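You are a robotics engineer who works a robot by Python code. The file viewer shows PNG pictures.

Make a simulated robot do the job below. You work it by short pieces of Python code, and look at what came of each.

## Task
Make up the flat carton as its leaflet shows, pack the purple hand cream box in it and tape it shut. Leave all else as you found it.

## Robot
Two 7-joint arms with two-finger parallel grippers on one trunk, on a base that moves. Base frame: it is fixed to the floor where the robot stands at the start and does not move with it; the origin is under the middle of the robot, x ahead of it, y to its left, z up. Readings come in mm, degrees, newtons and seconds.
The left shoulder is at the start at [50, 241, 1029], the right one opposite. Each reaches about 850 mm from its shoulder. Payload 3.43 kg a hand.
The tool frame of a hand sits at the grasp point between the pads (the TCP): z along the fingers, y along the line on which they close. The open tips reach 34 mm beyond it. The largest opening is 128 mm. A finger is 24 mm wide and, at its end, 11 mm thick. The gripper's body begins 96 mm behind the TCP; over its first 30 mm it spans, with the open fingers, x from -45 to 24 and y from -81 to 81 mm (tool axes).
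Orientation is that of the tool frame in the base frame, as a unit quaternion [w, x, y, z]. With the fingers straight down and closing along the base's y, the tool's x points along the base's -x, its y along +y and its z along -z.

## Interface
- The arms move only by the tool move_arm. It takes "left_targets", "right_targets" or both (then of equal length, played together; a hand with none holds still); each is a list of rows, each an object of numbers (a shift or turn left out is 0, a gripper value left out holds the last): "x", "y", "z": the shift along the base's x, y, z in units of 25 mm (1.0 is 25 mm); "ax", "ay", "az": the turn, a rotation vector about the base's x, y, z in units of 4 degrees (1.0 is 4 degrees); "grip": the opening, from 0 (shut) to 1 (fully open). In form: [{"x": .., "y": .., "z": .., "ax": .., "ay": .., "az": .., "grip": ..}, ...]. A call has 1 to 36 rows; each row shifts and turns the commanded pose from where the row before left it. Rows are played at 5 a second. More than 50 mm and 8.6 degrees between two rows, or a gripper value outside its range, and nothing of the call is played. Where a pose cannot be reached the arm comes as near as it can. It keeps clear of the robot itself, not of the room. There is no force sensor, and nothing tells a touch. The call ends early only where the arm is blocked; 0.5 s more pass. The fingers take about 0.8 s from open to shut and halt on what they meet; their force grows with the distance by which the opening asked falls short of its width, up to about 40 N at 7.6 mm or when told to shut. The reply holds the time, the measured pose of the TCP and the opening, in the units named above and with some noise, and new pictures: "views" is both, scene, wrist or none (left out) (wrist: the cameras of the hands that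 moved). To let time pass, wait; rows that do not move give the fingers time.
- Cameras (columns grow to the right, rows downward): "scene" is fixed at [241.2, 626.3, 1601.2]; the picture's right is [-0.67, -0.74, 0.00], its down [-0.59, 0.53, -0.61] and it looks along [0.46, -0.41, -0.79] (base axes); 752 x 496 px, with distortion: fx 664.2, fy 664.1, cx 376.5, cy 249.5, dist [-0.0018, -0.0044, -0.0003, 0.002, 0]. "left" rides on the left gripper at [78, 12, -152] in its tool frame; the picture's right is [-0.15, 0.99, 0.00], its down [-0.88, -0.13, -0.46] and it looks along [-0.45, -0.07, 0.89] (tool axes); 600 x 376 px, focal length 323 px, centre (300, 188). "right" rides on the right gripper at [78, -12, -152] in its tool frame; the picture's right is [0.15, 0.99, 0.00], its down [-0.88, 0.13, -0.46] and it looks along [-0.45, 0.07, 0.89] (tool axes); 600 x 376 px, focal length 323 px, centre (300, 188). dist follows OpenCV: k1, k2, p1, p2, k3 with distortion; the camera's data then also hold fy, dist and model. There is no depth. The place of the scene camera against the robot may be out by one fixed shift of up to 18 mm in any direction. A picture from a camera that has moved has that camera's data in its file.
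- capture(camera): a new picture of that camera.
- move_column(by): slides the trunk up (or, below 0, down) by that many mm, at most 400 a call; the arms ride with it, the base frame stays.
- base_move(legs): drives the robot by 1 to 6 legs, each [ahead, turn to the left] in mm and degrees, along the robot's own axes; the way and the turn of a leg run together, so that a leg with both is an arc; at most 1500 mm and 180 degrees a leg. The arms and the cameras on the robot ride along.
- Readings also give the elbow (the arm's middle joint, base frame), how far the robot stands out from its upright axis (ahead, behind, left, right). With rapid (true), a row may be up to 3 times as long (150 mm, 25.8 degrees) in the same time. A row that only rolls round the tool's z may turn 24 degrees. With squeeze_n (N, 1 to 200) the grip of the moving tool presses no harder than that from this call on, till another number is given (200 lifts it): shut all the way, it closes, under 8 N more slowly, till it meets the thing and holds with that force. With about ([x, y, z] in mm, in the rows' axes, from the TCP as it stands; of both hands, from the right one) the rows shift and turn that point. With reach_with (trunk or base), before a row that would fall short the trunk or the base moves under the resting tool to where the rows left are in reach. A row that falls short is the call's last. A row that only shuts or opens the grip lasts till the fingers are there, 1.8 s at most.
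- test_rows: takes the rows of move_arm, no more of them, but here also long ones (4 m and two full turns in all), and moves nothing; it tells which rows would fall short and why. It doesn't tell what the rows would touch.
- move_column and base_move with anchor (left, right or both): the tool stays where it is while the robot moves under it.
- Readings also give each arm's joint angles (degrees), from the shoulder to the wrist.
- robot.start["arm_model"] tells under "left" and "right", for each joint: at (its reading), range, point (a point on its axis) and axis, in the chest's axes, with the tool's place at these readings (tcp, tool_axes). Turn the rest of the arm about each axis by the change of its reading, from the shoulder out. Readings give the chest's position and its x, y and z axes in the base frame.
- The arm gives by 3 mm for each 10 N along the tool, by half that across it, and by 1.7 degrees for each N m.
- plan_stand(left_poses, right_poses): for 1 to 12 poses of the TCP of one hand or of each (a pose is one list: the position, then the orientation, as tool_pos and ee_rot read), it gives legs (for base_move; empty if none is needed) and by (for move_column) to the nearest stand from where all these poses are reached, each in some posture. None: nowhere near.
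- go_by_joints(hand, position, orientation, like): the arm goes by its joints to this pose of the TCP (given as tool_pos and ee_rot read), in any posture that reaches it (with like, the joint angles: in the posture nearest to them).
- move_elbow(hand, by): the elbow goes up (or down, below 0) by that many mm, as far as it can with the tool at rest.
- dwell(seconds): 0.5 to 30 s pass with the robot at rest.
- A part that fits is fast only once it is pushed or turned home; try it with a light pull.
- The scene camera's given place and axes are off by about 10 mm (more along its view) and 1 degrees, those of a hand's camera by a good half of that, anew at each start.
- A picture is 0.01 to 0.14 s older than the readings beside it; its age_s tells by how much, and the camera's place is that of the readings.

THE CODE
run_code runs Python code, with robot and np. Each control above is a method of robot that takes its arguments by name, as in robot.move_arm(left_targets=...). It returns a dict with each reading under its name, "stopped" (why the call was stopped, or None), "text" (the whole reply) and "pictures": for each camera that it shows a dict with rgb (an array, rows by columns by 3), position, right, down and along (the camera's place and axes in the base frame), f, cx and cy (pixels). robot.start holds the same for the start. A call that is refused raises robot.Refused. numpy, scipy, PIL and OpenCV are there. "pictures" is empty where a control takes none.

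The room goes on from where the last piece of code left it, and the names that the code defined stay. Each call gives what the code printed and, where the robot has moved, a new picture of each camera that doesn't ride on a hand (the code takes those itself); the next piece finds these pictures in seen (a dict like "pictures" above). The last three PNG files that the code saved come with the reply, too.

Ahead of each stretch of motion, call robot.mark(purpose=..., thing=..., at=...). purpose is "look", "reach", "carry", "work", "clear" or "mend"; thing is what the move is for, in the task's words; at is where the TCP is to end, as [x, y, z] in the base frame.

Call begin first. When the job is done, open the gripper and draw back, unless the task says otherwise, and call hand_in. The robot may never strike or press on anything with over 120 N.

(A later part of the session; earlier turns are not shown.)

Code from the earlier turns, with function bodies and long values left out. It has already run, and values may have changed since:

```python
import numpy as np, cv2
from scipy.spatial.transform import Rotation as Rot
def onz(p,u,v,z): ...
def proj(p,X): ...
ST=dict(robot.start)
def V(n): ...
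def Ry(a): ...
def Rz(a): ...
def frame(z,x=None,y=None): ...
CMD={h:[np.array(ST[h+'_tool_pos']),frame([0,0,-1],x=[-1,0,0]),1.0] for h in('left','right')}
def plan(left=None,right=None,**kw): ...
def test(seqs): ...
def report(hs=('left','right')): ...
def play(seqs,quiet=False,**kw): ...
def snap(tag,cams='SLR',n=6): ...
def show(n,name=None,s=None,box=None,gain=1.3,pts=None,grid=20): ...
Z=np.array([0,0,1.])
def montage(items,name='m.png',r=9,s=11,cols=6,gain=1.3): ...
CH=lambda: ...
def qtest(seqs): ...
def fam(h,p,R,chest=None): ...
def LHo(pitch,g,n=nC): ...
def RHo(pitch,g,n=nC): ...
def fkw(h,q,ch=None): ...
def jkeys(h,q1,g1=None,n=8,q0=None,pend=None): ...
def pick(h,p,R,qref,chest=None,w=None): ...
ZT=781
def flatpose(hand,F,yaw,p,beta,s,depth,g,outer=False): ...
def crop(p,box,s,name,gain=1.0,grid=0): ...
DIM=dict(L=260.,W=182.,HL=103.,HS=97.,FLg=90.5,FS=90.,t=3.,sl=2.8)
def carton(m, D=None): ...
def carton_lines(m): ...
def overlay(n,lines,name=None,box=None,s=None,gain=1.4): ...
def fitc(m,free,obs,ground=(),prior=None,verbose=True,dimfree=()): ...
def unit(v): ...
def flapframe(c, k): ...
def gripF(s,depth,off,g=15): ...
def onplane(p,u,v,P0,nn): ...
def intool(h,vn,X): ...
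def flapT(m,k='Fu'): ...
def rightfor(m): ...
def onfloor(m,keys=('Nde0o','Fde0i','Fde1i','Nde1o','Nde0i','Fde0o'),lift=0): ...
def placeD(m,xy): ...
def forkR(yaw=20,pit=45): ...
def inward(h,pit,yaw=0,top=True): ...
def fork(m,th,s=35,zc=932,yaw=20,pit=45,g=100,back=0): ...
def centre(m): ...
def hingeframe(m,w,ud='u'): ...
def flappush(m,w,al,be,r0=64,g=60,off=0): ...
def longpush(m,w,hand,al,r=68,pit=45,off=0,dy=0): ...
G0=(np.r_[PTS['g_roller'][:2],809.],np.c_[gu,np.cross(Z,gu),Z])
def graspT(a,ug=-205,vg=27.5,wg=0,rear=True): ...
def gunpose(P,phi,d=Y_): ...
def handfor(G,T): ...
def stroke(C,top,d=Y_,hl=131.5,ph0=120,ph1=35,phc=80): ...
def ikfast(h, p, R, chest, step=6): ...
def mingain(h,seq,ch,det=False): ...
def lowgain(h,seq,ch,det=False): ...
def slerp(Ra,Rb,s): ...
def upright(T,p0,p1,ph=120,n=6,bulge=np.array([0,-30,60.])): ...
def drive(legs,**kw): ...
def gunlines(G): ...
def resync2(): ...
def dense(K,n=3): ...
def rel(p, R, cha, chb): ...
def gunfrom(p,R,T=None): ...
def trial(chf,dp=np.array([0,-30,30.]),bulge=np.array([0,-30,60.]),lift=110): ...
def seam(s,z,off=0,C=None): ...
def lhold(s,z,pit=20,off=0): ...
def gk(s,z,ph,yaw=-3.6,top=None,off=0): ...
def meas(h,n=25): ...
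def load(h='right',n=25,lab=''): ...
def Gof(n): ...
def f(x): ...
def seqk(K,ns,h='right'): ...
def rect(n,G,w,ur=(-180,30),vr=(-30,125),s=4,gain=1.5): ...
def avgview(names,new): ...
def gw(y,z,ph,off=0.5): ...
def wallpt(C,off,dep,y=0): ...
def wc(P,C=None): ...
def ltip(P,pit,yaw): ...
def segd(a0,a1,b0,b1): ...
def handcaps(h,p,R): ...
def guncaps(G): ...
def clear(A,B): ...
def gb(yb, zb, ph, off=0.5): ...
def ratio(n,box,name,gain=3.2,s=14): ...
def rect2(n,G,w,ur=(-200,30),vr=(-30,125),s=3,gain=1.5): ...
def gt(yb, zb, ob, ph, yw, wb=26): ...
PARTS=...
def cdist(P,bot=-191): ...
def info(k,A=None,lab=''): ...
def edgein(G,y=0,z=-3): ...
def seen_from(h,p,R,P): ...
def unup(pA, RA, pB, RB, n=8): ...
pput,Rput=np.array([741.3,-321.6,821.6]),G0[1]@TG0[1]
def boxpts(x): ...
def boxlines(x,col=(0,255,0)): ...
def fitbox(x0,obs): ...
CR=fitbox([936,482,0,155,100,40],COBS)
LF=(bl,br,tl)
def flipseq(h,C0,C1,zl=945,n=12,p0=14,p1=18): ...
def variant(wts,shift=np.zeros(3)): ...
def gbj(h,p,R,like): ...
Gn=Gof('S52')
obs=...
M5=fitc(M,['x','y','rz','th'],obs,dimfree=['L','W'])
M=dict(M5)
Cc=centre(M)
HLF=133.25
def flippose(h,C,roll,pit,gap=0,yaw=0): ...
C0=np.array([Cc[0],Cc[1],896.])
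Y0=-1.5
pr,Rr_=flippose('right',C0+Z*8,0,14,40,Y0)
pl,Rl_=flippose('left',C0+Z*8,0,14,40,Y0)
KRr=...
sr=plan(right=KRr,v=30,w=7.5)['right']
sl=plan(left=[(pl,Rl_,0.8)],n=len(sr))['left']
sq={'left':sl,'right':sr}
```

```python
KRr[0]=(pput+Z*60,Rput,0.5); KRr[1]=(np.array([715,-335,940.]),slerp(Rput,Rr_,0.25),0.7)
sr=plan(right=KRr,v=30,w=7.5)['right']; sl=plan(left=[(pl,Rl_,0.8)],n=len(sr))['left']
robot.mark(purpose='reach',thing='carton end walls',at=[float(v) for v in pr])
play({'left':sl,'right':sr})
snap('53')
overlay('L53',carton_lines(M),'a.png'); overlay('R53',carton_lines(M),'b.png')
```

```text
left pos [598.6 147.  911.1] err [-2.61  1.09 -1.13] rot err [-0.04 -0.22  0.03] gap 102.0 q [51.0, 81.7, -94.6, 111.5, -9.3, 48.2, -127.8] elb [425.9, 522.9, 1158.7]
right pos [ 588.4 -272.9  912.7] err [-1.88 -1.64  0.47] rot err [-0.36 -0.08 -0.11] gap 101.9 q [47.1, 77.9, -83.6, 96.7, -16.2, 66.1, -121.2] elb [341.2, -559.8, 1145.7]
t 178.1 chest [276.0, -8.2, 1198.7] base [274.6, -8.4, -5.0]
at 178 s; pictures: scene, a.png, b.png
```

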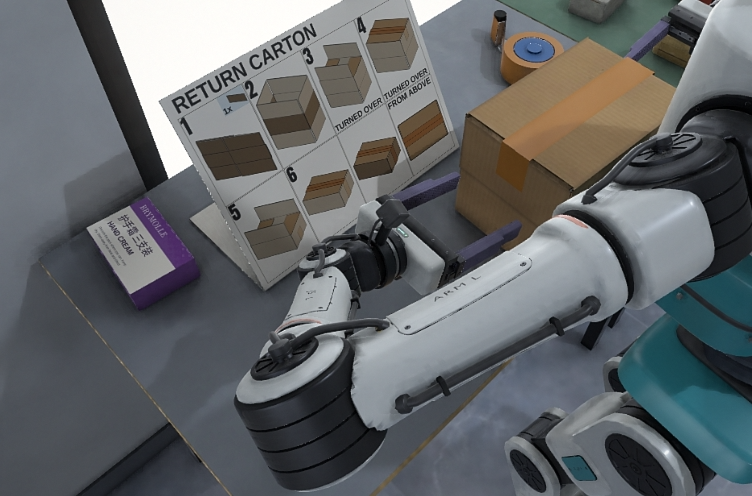

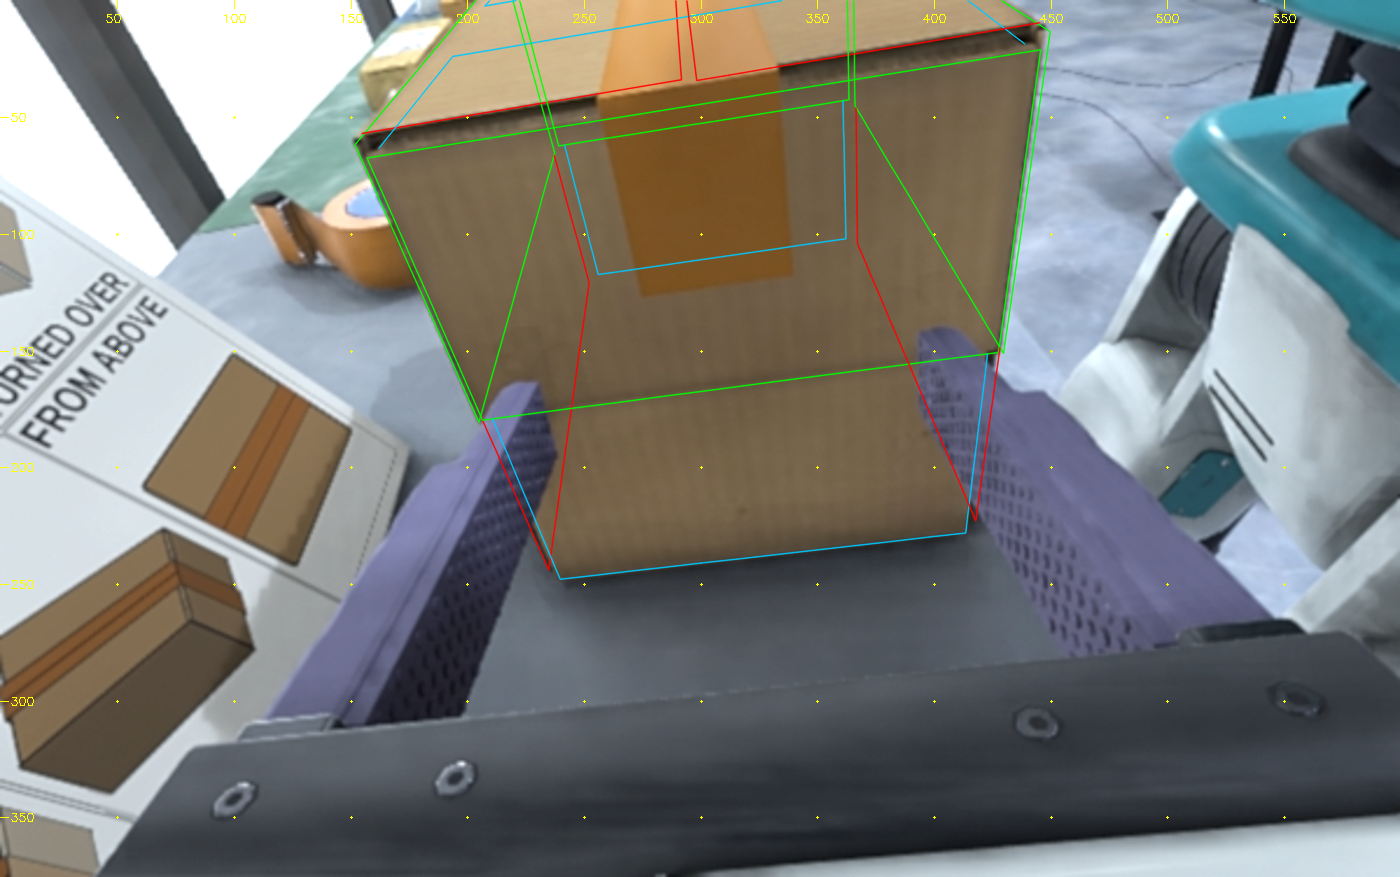

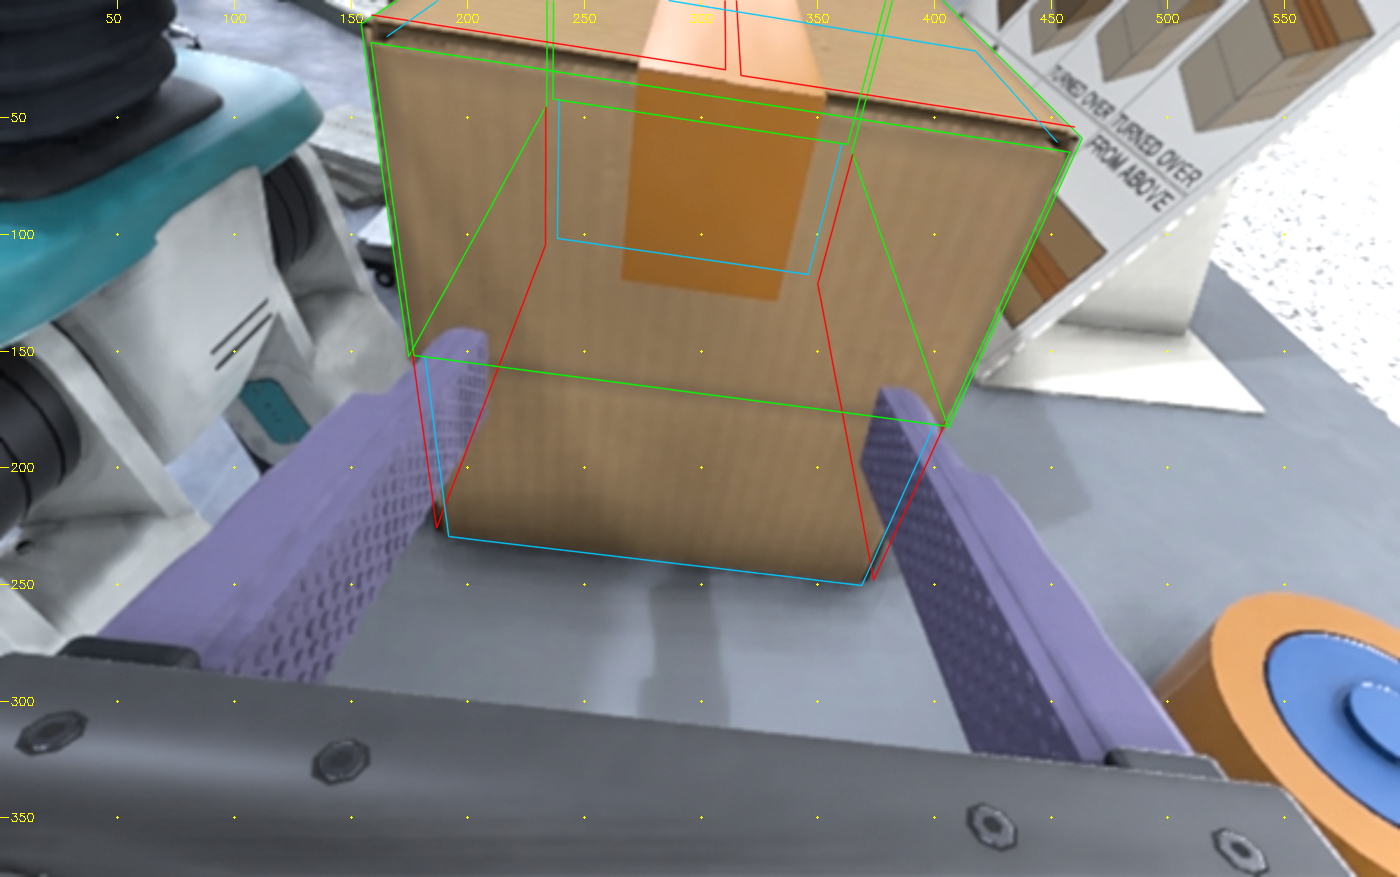

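```python
SQ=-5
def both(C,roll,pit,gap,yaw): return {h:[*flippose(h,C,roll,pit,gap,yaw),0.8] for h in('left','right')}
def cat(L): return {h:[x[h] for x in L] for h in('left','right')}
L1=[both(C0+Z*z,0,14,g,Y0) for z,g in((5,28),(2,14),(0,4),(0,-2),(0,SQ))]
robot.mark(purpose='reach',thing='carton end walls',at=[float(v) for v in L1[-1]['right'][0]])
play(cat(L1),quiet=True); load('left'); load('right')
C1=np.array([622,-42,781+972.2-896-1.5]); Y1=-4.0
def flipall(nr=25):
    L=[both(C0+np.array([x,0,z]),0,14,SQ,Y0) for x,z in((0,6),(2,20))]
    vel=np.ones(nr); vel[[0,-1]]=0.4; vel[[1,-2]]=0.75; ss=np.cumsum(vel)/vel.sum()
    for s in ss:
        th=180*s; z=np.interp(th,[0,4,12,25,60,100,140,165,176,180],[916,932,946,955,957,946,928,905,888,878])
        u=min(1,s*1.6); u=u*u*(3-2*u); C=np.array([C0[0]+2+(C1[0]-C0[0]-2)*u,C0[1]+(C1[1]-C0[1])*s,z])
        L.append(both(C,th,14+(-22-14)*s,SQ,Y0+(Y1-Y0)*s))
    L+=[both(C1+Z*z,180,-22,SQ,Y1) for z in(11,4,0)]
    return cat(L)
sqf=flipall(); test(sqf)
print(max(np.degrees(Rot.from_matrix(b[1]@a[1].T).magnitude()) for h in sqf for a,b in zip(sqf[h][:-1],sqf[h][1:])))
for h in sqf: p,R,_=sqf[h][-1]; print(h,p,'cam',p+R@[107,0,-152],'wrist',p-236*R[:,2])
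```

```text
left dp [ 0.2  6.5 -0.5] drot [ 0.04 -0.15  0.17]
 right dp [-0.9 -6.3  1.6] drot [-0.42  0.01  0.07] roller s -287.4 off -36.2 z 745.6 (moved [-0.7 -7.5  2.4]) phi 49.7
TEST 30 rows: every row is in reach
7.899842381051675
left [633.41 121.12 868.44] cam [646.03 301.7  826.17] wrist [648.67 339.4  956.84]
right [ 610.59 -205.12  868.44] cam [ 597.97 -385.7   826.17] wrist [ 595.33 -423.4   956.84]
at 179 s; pictures: scene
```

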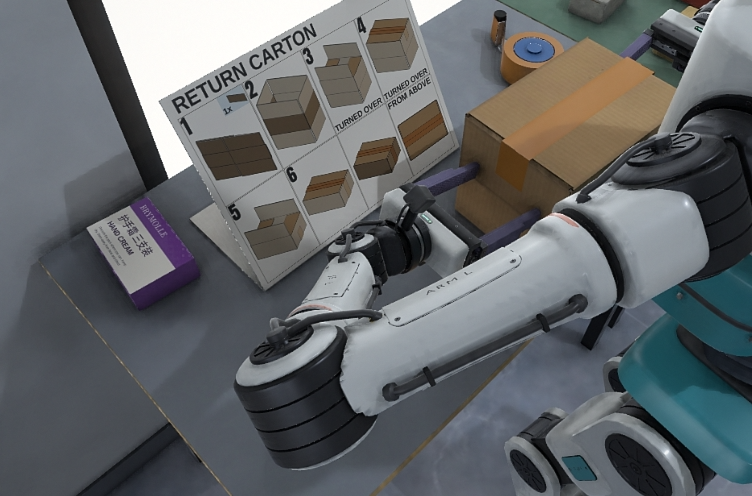

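```python
robot.mark(purpose='carry',thing='carton, turn upright',at=[float(v) for v in sqf['right'][-1][0]])
play(sqf); load('left'); load('right')
snap('54')
MF=dict(x=0,y=0,z=781+51.7,rx=0,ry=0,rz=Y1+0.9,th=89.1,uF=0,uL=0,uN=0,uR=0,dF=90,dL=90,dN=90,dR=90)
d=C1-centre(MF); MF['x']+=d[0]; MF['y']+=d[1]
overlay('S54',carton_lines(MF),'a.png',box=(400,10,730,300))
show('L54','b.png'); show('R54','c.png')
```

```text
left pos [632.9 126.2 871. ] err [-0.51  5.08  2.56] rot err [-0.37 -0.01  0.2 ] gap 102.0 q [76.6, 69.5, -122.1, 104.5, -6.5, 42.5, 52.0] elb [491.5, 499.1, 1159.5]
right pos [ 609.7 -212.8  870.2] err [-0.89 -7.68  1.76] rot err [ 0.14 -0.12  0.11] gap 101.9 q [71.1, 69.3, -113.9, 101.5, -12.4, 46.3, 56.8] elb [397.6, -548.5, 1149.4]
t 185.6 chest [274.7, -8.6, 1199.8] base [274.6, -8.5, -5.0]
 left dp [-0.6  5.   3.4] drot [-0.4   0.04  0.03]
 right dp [-1.4 -7.4  2.4] drot [ 0.   -0.05 -0.11] roller s -150.5 off 52.5 z 1069.5 (moved [-1.5 -7.5  2.4]) phi -86.1
at 186 s; pictures: scene, a.png, b.png, c.png
```

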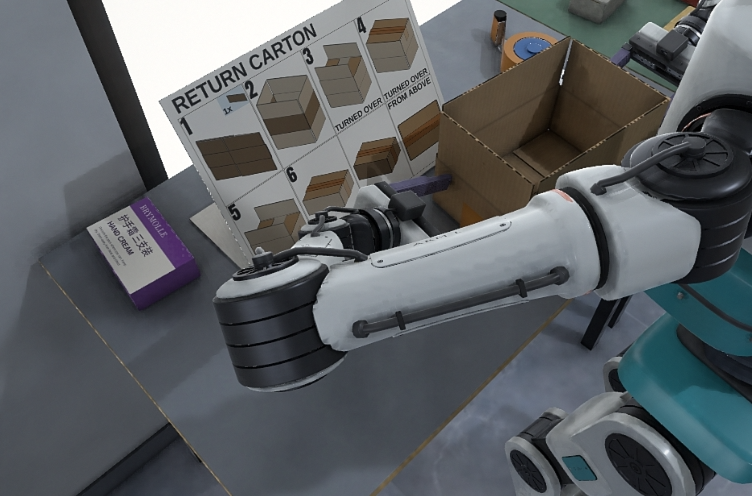

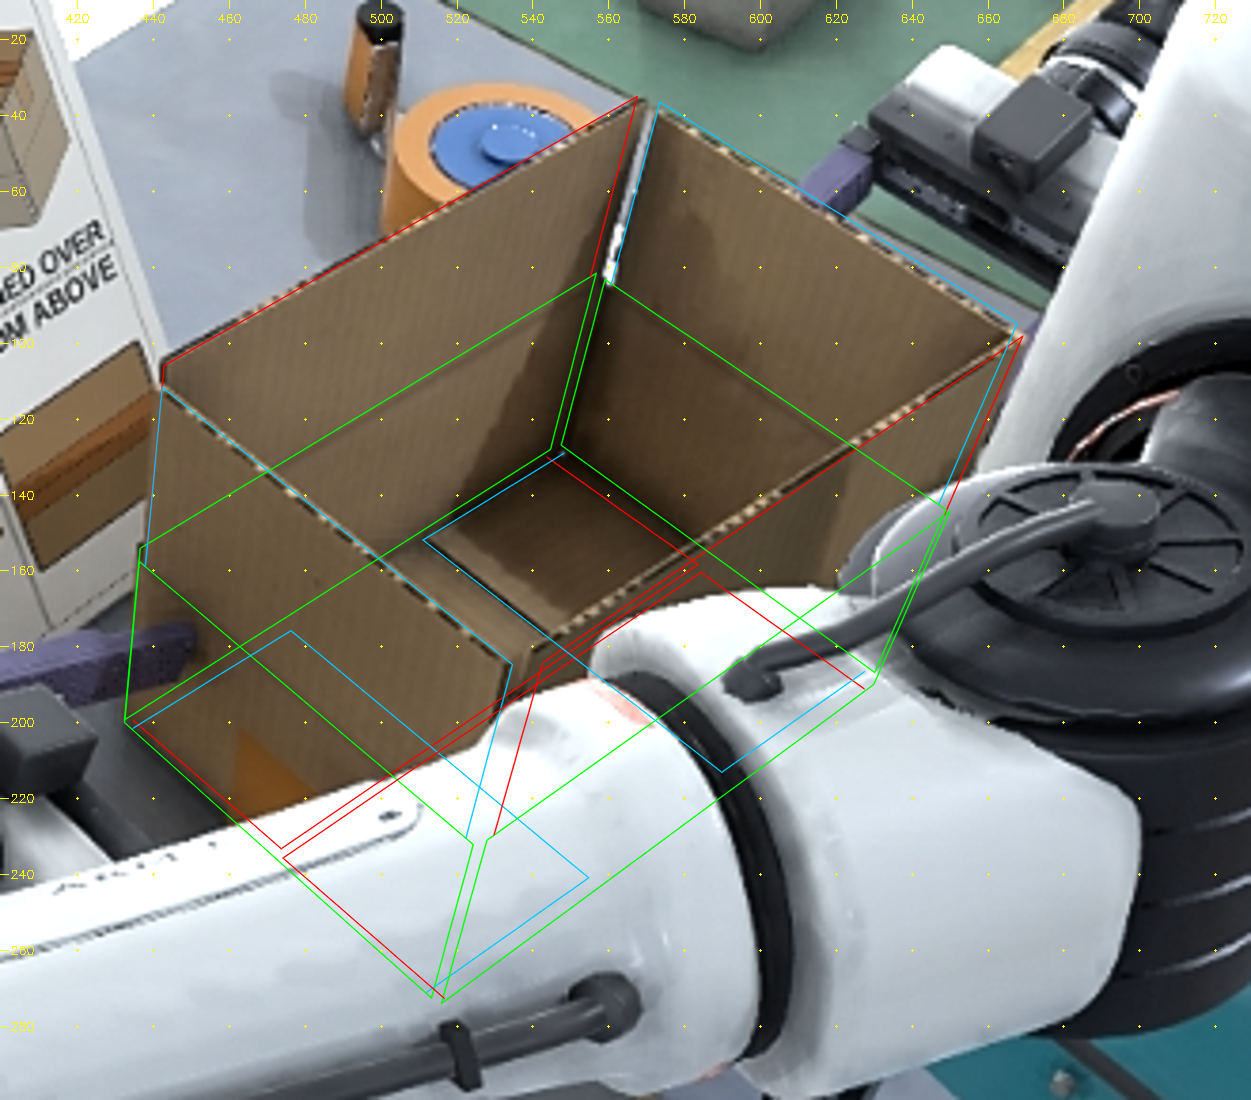

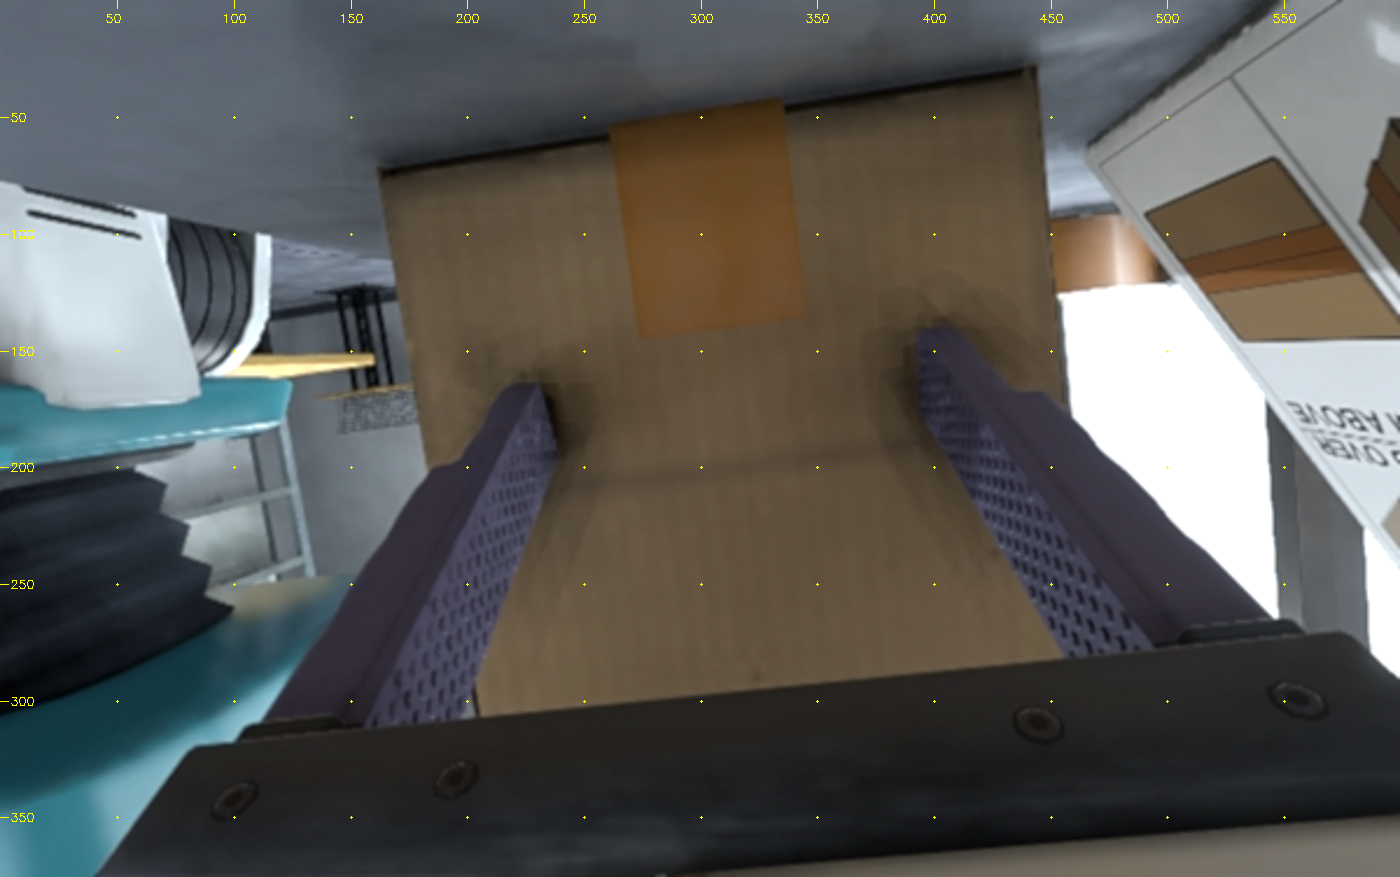

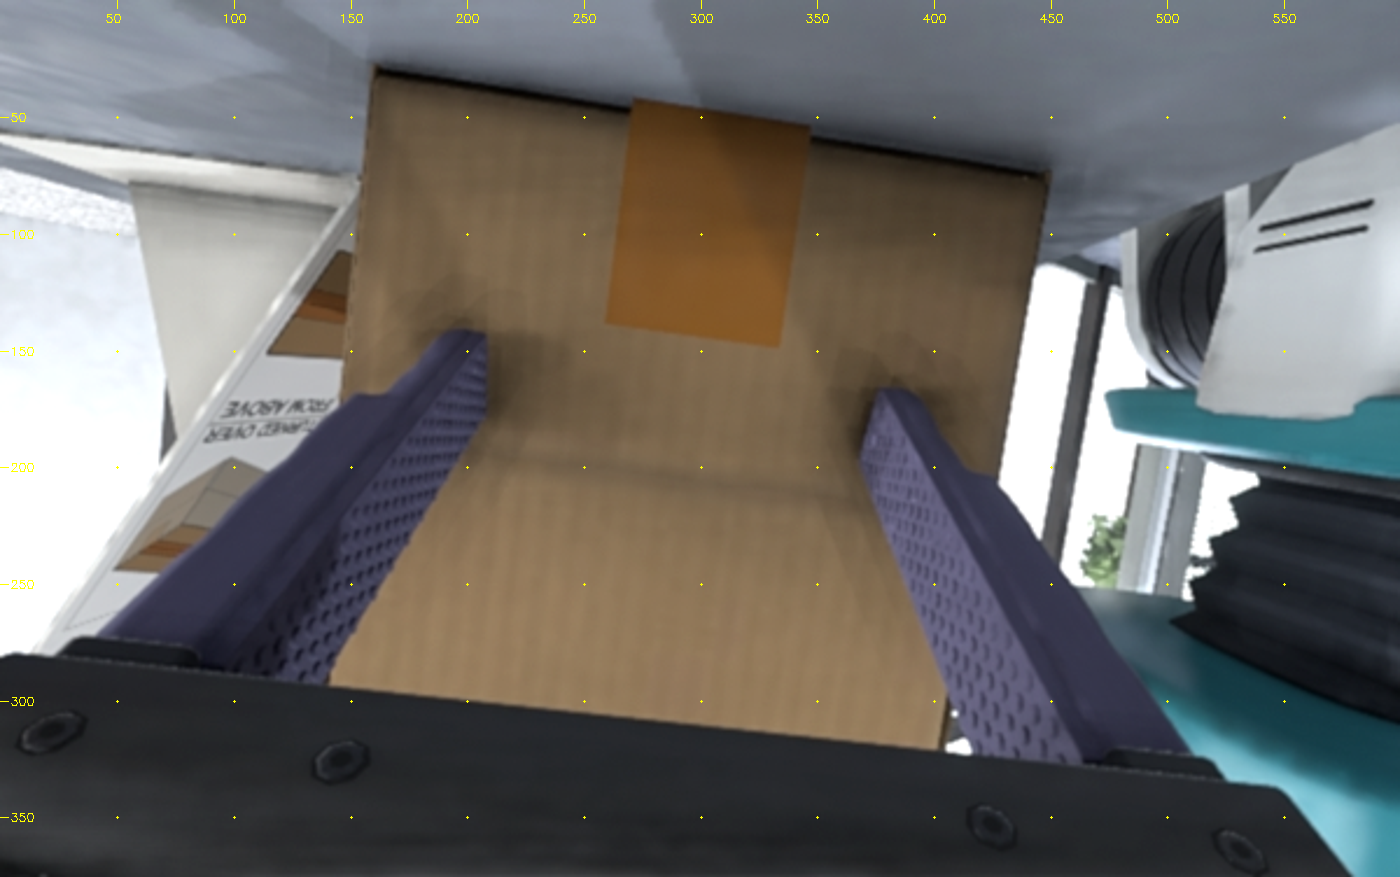

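```python
for n in ['DIM','MF','M','Cc','TOP','SW','YAW','dS','nS','C1','Y1','HLF','CR','COBS','LF','G0','TG','TG0','pput','Rput','HOLDGUN']:
    print(n,globals().get(n))
print({k:np.shape(v) for k,v in PARTS.items()})
print(CMD)
```

```text
DIM {'L': 260.5, 'W': 179.0, 'HL': 100.0, 'HS': 94.0, 'FLg': 89.0, 'FS': 90.0, 't': 3.0, 'sl': 3.6}
MF {'x': np.float64(718.3257478895213), 'y': np.float64(81.81619690988984), 'z': 832.7, 'rx': 0, 'ry': 0, 'rz': -3.1, 'th': 89.1, 'uF': 0, 'uL': 0, 'uN': 0, 'uR': 0, 'dF': 90, 'dL': 90, 'dN': 90, 'dR': 90}
M {'x': np.float64(686.9127842685562), 'y': np.float64(64.93148148770058), 'z': 920.5, 'rx': np.float64(-0.042289277610368166), 'ry': np.float64(-0.07573084526234627), 'rz': np.float64(-0.7204815345686714), 'th': np.float64(89.0588491172082), 'uF': 90, 'uL': 90, 'uN': 90, 'uR': 90, 'dF': 0, 'dL': np.float64(-0.6280355109577698), 'dN': 0, 'dR': np.float64(0.6744636950535171)}
Cc [595.75 -62.68 970.48]
TOP 972.2
SW 131.3
YAW -1.45
dS [0.03 1.   0.  ]
nS [ 1.   -0.03  0.  ]
C1 [622.  -42.  855.7]
Y1 -4.0
HLF 133.25
CR [923.06 479.92  -4.09 148.53  97.91  43.24]
COBS [('S50', 'flt', 86, 227.3), ('S50', 'frt', 146.7, 195.6), ('S50', 'nrt', 193.7, 257.5), ('S50', 'nlt', 129.7, 294), ('S50', 'nlb', 139, 310.3), ('S50', 'nrb', 200, 275.7)]
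LF (array([759.41, 382.31, 781.  ]), array([776.62, -35.16, 781.  ]), array([ 910.83,  388.55, 1039.25]))
G0 (array([ 938.49, -308.27,  809.  ]), array([[ 0.98, -0.2 ,  0.  ],
       [ 0.2 ,  0.98,  0.  ],
       [ 0.  ,  0.  ,  1.  ]]))
TG (array([-198.47,   33.51,   14.05]), array([[-0.9 , -0.01, -0.44],
       [-0.01,  1.  , -0.01],
       [ 0.44, -0.  , -0.9 ]]))
TG0 (array([-194.47,   27.01,   14.55]), array([[-0.9 , -0.01, -0.44],
       [-0.01,  1.  , -0.01],
       [ 0.44, -0.  , -0.9 ]]))
pput [ 741.3 -321.6  821.6]
Rput [[-0.88 -0.21 -0.43]
 [-0.19  0.98 -0.09]
 [ 0.44 -0.   -0.9 ]]
HOLDGUN True
{'roller': (146, 3), 'blade': (2, 3), 'roll': (362, 3), 'run': (120, 3)}
{'left': [array([633.41, 121.12, 868.44]), array([[ 0.03,  1.  , -0.06],
       [ 0.37, -0.07, -0.92],
       [-0.93,  0.  , -0.37]]), 0.8], 'right': [array([ 610.59, -205.12,  868.44]), array([[-0.03, -1.  ,  0.06],
       [-0.37,  0.07,  0.92],
       [-0.93, -0.  , -0.37]]), 0.8]}
at 186 s; pictures: none, as the robot has not moved
```

```python
snap('55')
overlay('S55',carton_lines(MF)+boxlines(CR,(255,0,255)))
show('L55'); show('R55')
report()
```

```text
left pos [632.9 126.2 871. ] err [-0.51  5.08  2.56] rot err [-0.37 -0.01  0.2 ] gap 102.0 q [76.6, 69.5, -122.1, 104.5, -6.5, 42.5, 52.0] elb [491.5, 499.1, 1159.5]
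right pos [ 609.7 -212.8  870.2] err [-0.89 -7.68  1.76] rot err [ 0.14 -0.12  0.11] gap 101.9 q [71.1, 69.3, -113.9, 101.5, -12.4, 46.3, 56.8] elb [397.6, -548.5, 1149.4]
t 185.6 chest [274.7, -8.6, 1199.8] base [274.6, -8.5, -5.0]
at 186 s; pictures: S55.png, L55.png, R55.png
```

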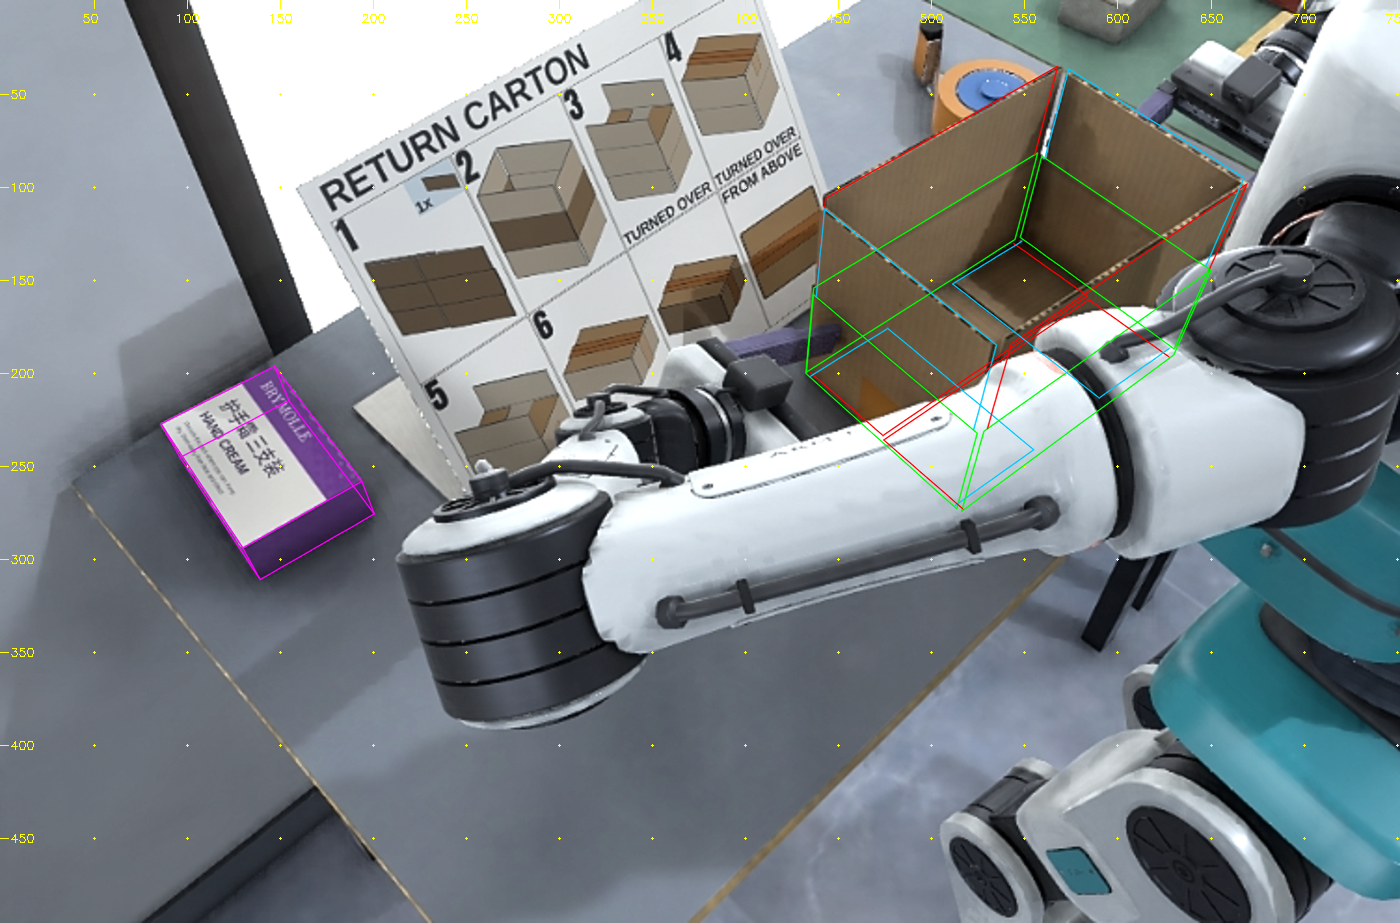

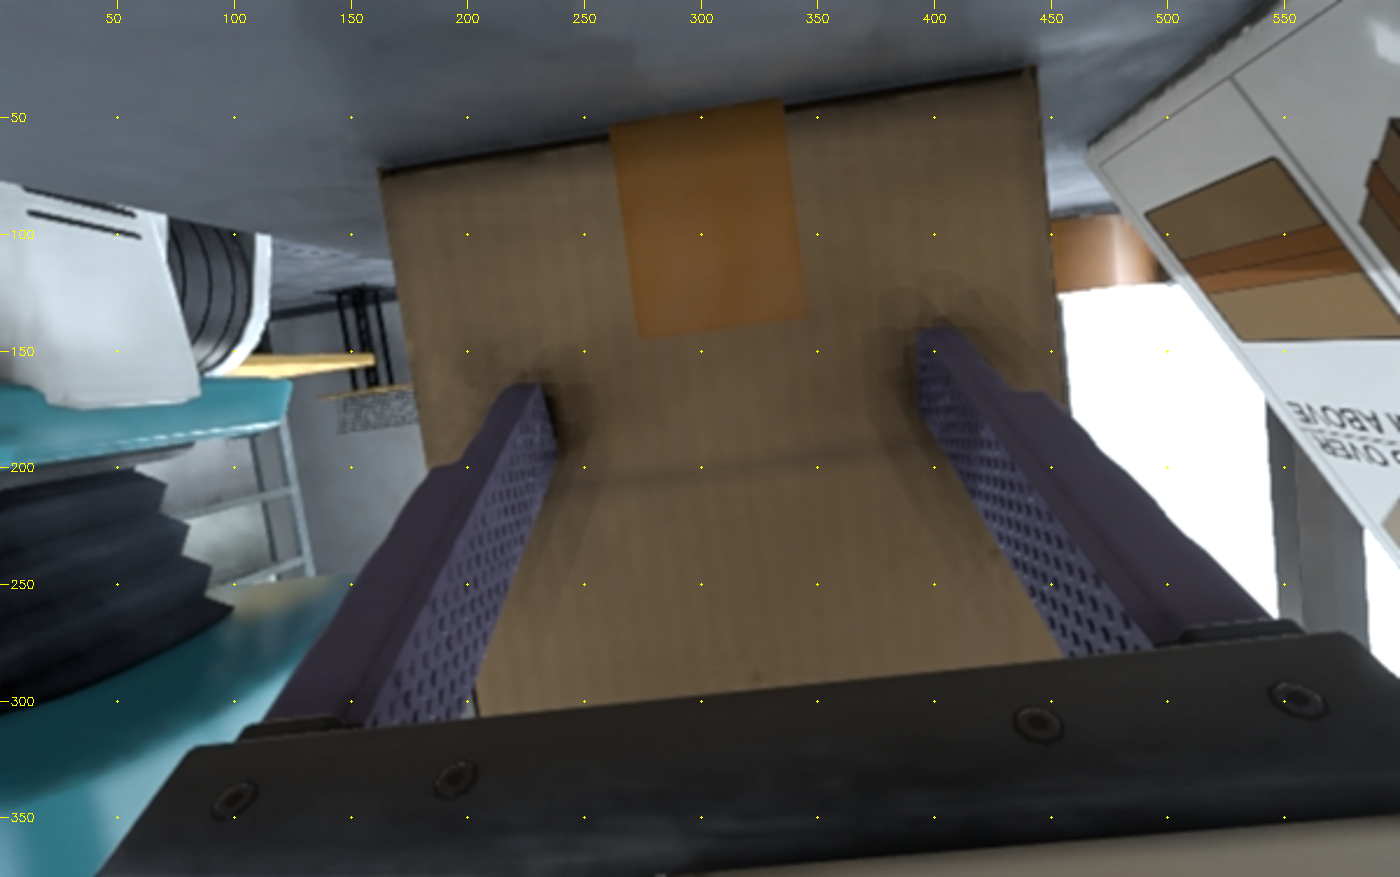

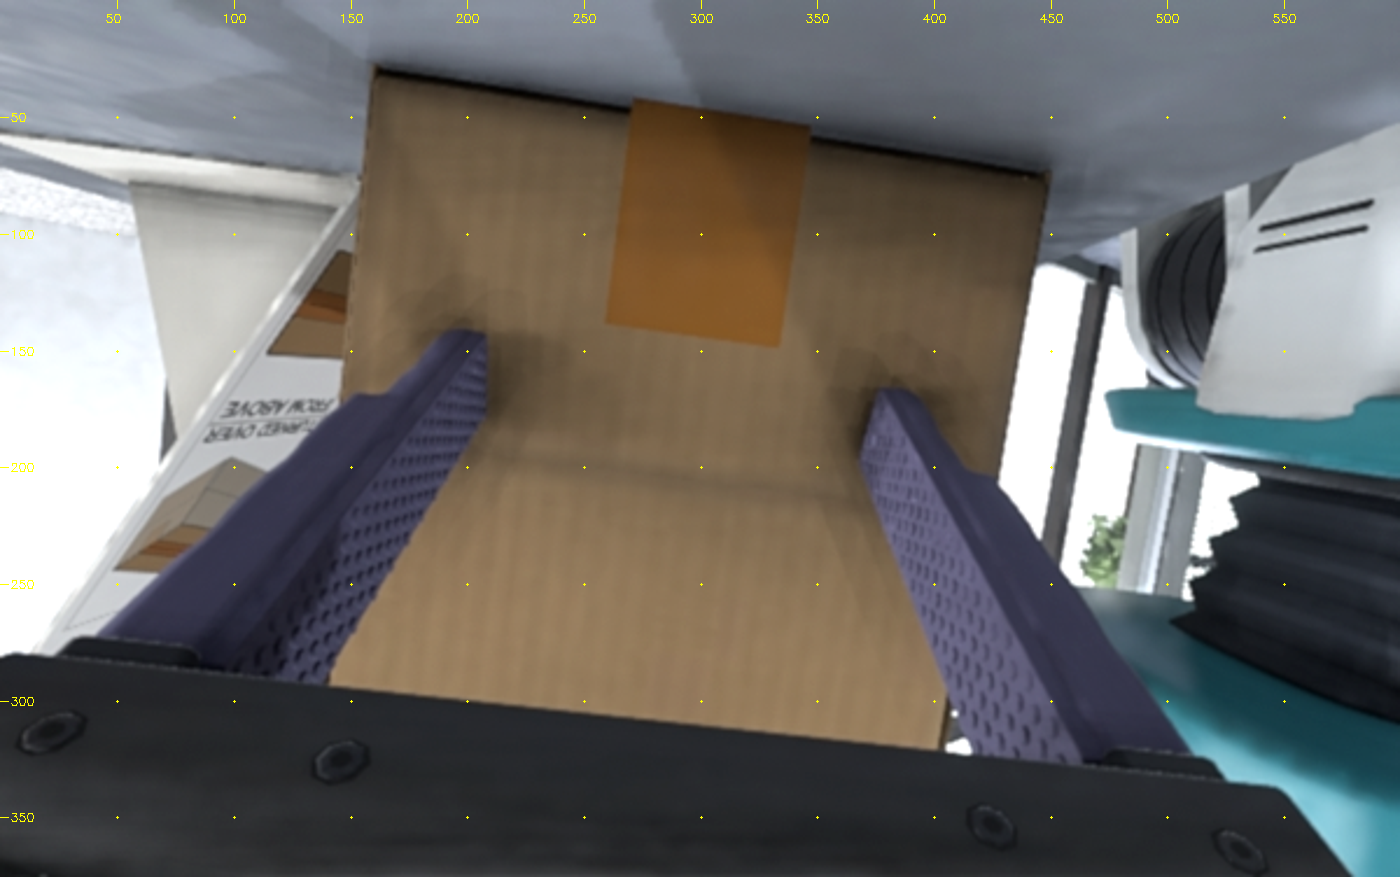

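```python
cm=carton(MF)
for n,keys in (('L55',['Ldh0o','Ldh1o','Fdh1o','Ndh0o']),('R55',['Rdh0o','Rdh1o','Ndh1o','Fdh0o'])):
    print(n,{k:proj(V(n),cm[k])[0].round(1).tolist() for k in keys})
overlay('L55',carton_lines(MF),gain=1.6); overlay('R55',carton_lines(MF),gain=1.3)
print('strut corner',onz(V('S55'),190,217,ZT))
```

```text
L55 {'Ldh0o': [440.8, 29.6], 'Ldh1o': [158.5, 74.5], 'Fdh1o': [443.5, 25.6], 'Ndh0o': [155.6, 71.7]}
R55 {'Rdh0o': [442.5, 75.8], 'Rdh1o': [154.2, 31.2], 'Ndh1o': [445.5, 73.0], 'Fdh0o': [151.7, 27.3]}
strut corner [951.36 387.05 781.  ]
at 186 s; pictures: L55.png, R55.png
```

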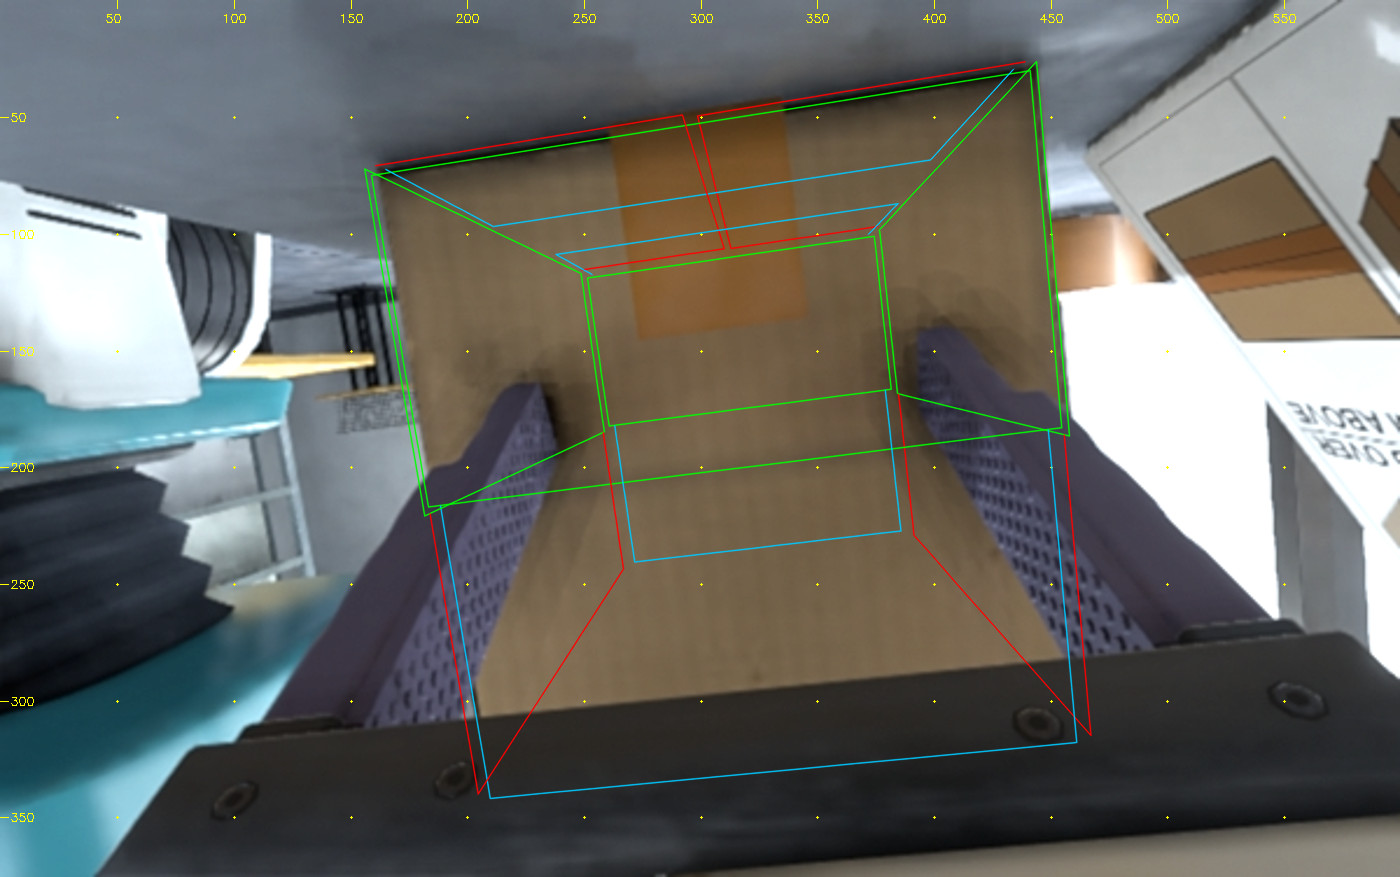

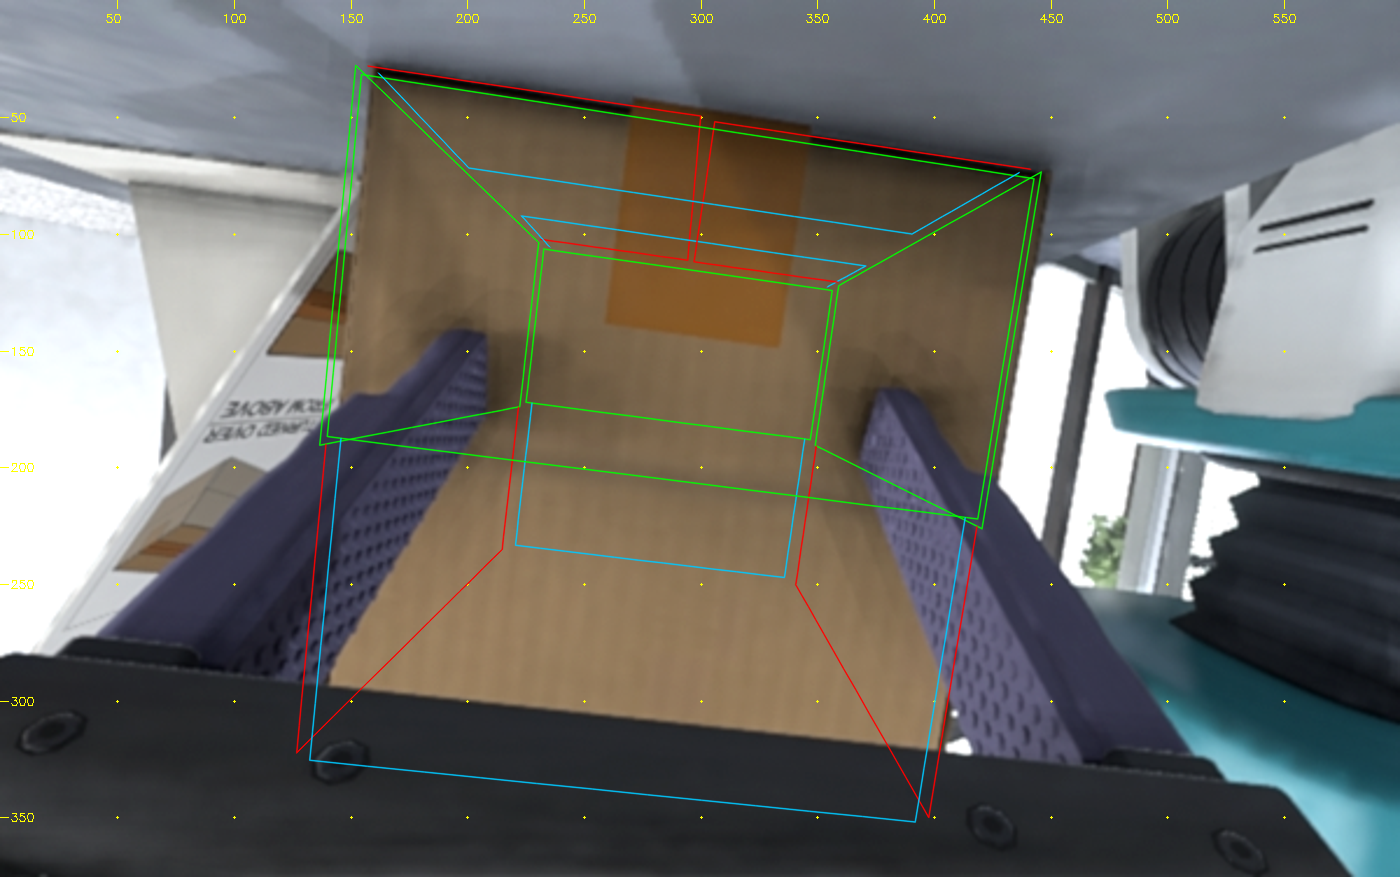

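```python
obs=[('L55','Fdh1o',443.5,28),('L55','Ndh0o',162,72.5),('R55','Fdh0o',160,28),('R55','Ndh1o',449.5,72.5)]
M1=fitc(MF,['x','rz'],obs,prior=dict(x=20,rz=5))
print(centre(M1),centre(MF))
M1['y']+=-43.0-centre(M1)[1]; print(centre(M1))
HOLDGUN=False
def box_cloud(lo,hi,st=12):
    ax=[np.linspace(a,b,max(2,int(np.ceil((b-a)/st))+1)) for a,b in zip(lo,hi)]
    g=np.array(np.meshgrid(*ax)).reshape(3,-1).T
    on=((np.abs(g-lo)<1e-6)|(np.abs(g-hi)<1e-6)).any(1); return g[on]
def handcloud(h,p,R,gap):
    sg=1 if h=='left' else -1; P={}
    P['fing']=np.vstack([box_cloud(np.array([-12,s*gap/2-(11 if s<0 else 0),-10.]),np.array([12,s*gap/2+(11 if s>0 else 0),34.])) for s in(1,-1)]+[box_cloud(np.array([-12,s*gap/2-(17 if s<0 else 0),-96.]),np.array([12,s*gap/2+(17 if s>0 else 0),-10.])) for s in(1,-1)])
    P['body']=box_cloud(np.array([-45,-81,-150.]),np.array([24,81,-96.]))
    P['cam']=box_cloud(np.array([40,12*sg-24,-192.]),np.array([107,12*sg+24,-135.]))
    a=np.linspace(0,2*np.pi,24,endpoint=False)
    P['wr']=np.array([[52*np.cos(t),52*np.sin(t),z] for t in a for z in np.arange(-150,-290,-14)])
    return {k:p+v@R.T for k,v in P.items()}
def dbox(P,c,R,half):
    q=np.abs((P-c)@R)-half; return (np.linalg.norm(np.maximum(q,0),axis=1)+np.minimum(q.max(1),0))
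def obstacles(m=None,cream=True):
    O={}
    a,b,t=LF; e1=unit(a-b); e2=(t-a)-e1*((t-a)@e1); Lh=np.linalg.norm(e2); e2=e2/Lh
    O['leaf']=((a+b)/2+e2*Lh/2,np.c_[e1,e2,np.cross(e1,e2)],np.array([np.linalg.norm(a-b)/2,Lh/2,2]))
    O['table']=(np.array([800,80,ZT-50.]),np.eye(3),np.array([337,510,50.]))
    O['parcels']=(np.array([700,-800,800.]),np.eye(3),np.array([600,330,80.]))
    O['gun']=(G0[0]+G0[1]@[-140,50,0.],G0[1],np.array([160,65,28.]))
    if cream: O['cream']=(np.array([CR[0],CR[1],ZT+CR[5]/2]),Rz(CR[2]),CR[3:6]/2)
    if m is not None:
        c=centre(m); O['carton']=(np.array([c[0],c[1],(ZT+972)/2]),Rz(m['rz']+0.4),np.array([92.5,133.25,(972-ZT)/2]))
    return O
def checkpath(h,seq,O,every=False):
    best={}
    for i,s in enumerate(seq):
        C=handcloud(h,s[0],s[1],s[2]*128); row={}
        for o,(c,R,hf) in O.items():
            d=min((dbox(P,c,R,hf).min(),k) for k,P in C.items()); row[o]=(round(d[0]),d[1])
            if o not in best or d[0]<best[o][0]: best[o]=(round(d[0],1),d[1],i)
        if every: print(i,s[0].round(),row)
    print(h,best)
def downR(yaw,tilt):
    return Rz(yaw)@frame([np.sin(np.radians(tilt)),0,-np.cos(np.radians(tilt))],x=[1,0,0])
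Rg=downR(CR[2],10); pg=np.array([CR[0],CR[1],813.])+Rz(CR[2])@[-3,0,0]
checkpath('left',[(pg,Rg,118/128)],obstacles(M1))
r1=both(C1,180,-22,22,Y1)
ppre=pg+np.array([-18,10,100.])
Rl=CMD['left'][1]
KL=[(r1['left'][0]+[0,0,6],Rl,0.8),(np.array([648,225,910.]),slerp(Rl,Rg,0.22),0.8),(np.array([690,350,950.]),slerp(Rl,Rg,0.55),0.85),(np.array([775,465,955.]),slerp(Rl,Rg,0.85),0.9),(np.array([860,498,935.]),Rg,0.92),(ppre,Rg,0.92)]
pr,Rr_,gr=flappush(M1,'R',0,45,off=14)
def rroll(pit,roll): return Rz(Y1)@inward('right',pit)@Rz(roll)
print(np.degrees(Rot.from_matrix(rroll(22,180)@CMD['right'][1].T).magnitude()),pr)
KR=[(r1['right'][0]+[0,0,6],CMD['right'][1],0.8),(np.array([608,-258,905.]),rroll(28,155),0.65),(np.array([607,-262,945.]),rroll(36,108),0.5),(np.array([608,-250,968.]),rroll(42,58),gr),(np.array([610,-232,975.]),rroll(45,18),gr),(pr,Rr_,gr)]
sq=plan(left=KL,right=KR,v=32,w=7.5)
O=obstacles(M1)
checkpath('left',sq['left'][2:],O); checkpath('right',sq['right'][2:],O)
test(sq)
```

```text
{'x': 718.3, 'y': 81.8, 'z': 832.7, 'rx': 0.0, 'ry': 0.0, 'rz': -4.0, 'th': 89.1, 'uF': 0.0, 'uL': 0.0, 'uN': 0.0, 'uR': 0.0, 'dF': 90.0, 'dL': 90.0, 'dN': 90.0, 'dR': 90.0} {}
[('L55', 'Fdh1o', [-0.1, -2.4]), ('L55', 'Ndh0o', [-8.6, -1.9]), ('R55', 'Fdh0o', [-1.5, 0.3]), ('R55', 'Ndh1o', [-0.1, 2.6])] []
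[620.05 -40.5  882.7 ] [622.  -42.  882.7]
[620.05 -43.   882.7 ]
left {'leaf': (np.float64(16.1), 'body', 0), 'table': (np.float64(-3.6), 'fing', 0), 'parcels': (np.float64(869.4), 'body', 0), 'gun': (np.float64(595.3), 'fing', 0), 'cream': (np.float64(10.0), 'fing', 0), 'carton': (np.float64(343.1), 'body', 0)}
2.534353517929927e-15 [ 606.79 -222.28  971.26]
left {'leaf': (np.float64(20.8), 'body', 25), 'table': (np.float64(68.2), 'cam', 0), 'parcels': (np.float64(600.2), 'fing', 0), 'gun': (np.float64(366.5), 'fing', 0), 'cream': (np.float64(53.2), 'fing', 25), 'carton': (np.float64(44.2), 'fing', 0)}
right {'leaf': (np.float64(227.7), 'fing', 0), 'table': (np.float64(59.5), 'cam', 0), 'parcels': (np.float64(0.3), 'cam', 1), 'gun': (np.float64(31.3), 'cam', 0), 'cream': (np.float64(672.3), 'fing', 25), 'carton': (np.float64(13.1), 'fing', 25)}
TEST 28 rows: every row is in reach
at 186 s; pictures: scene
```

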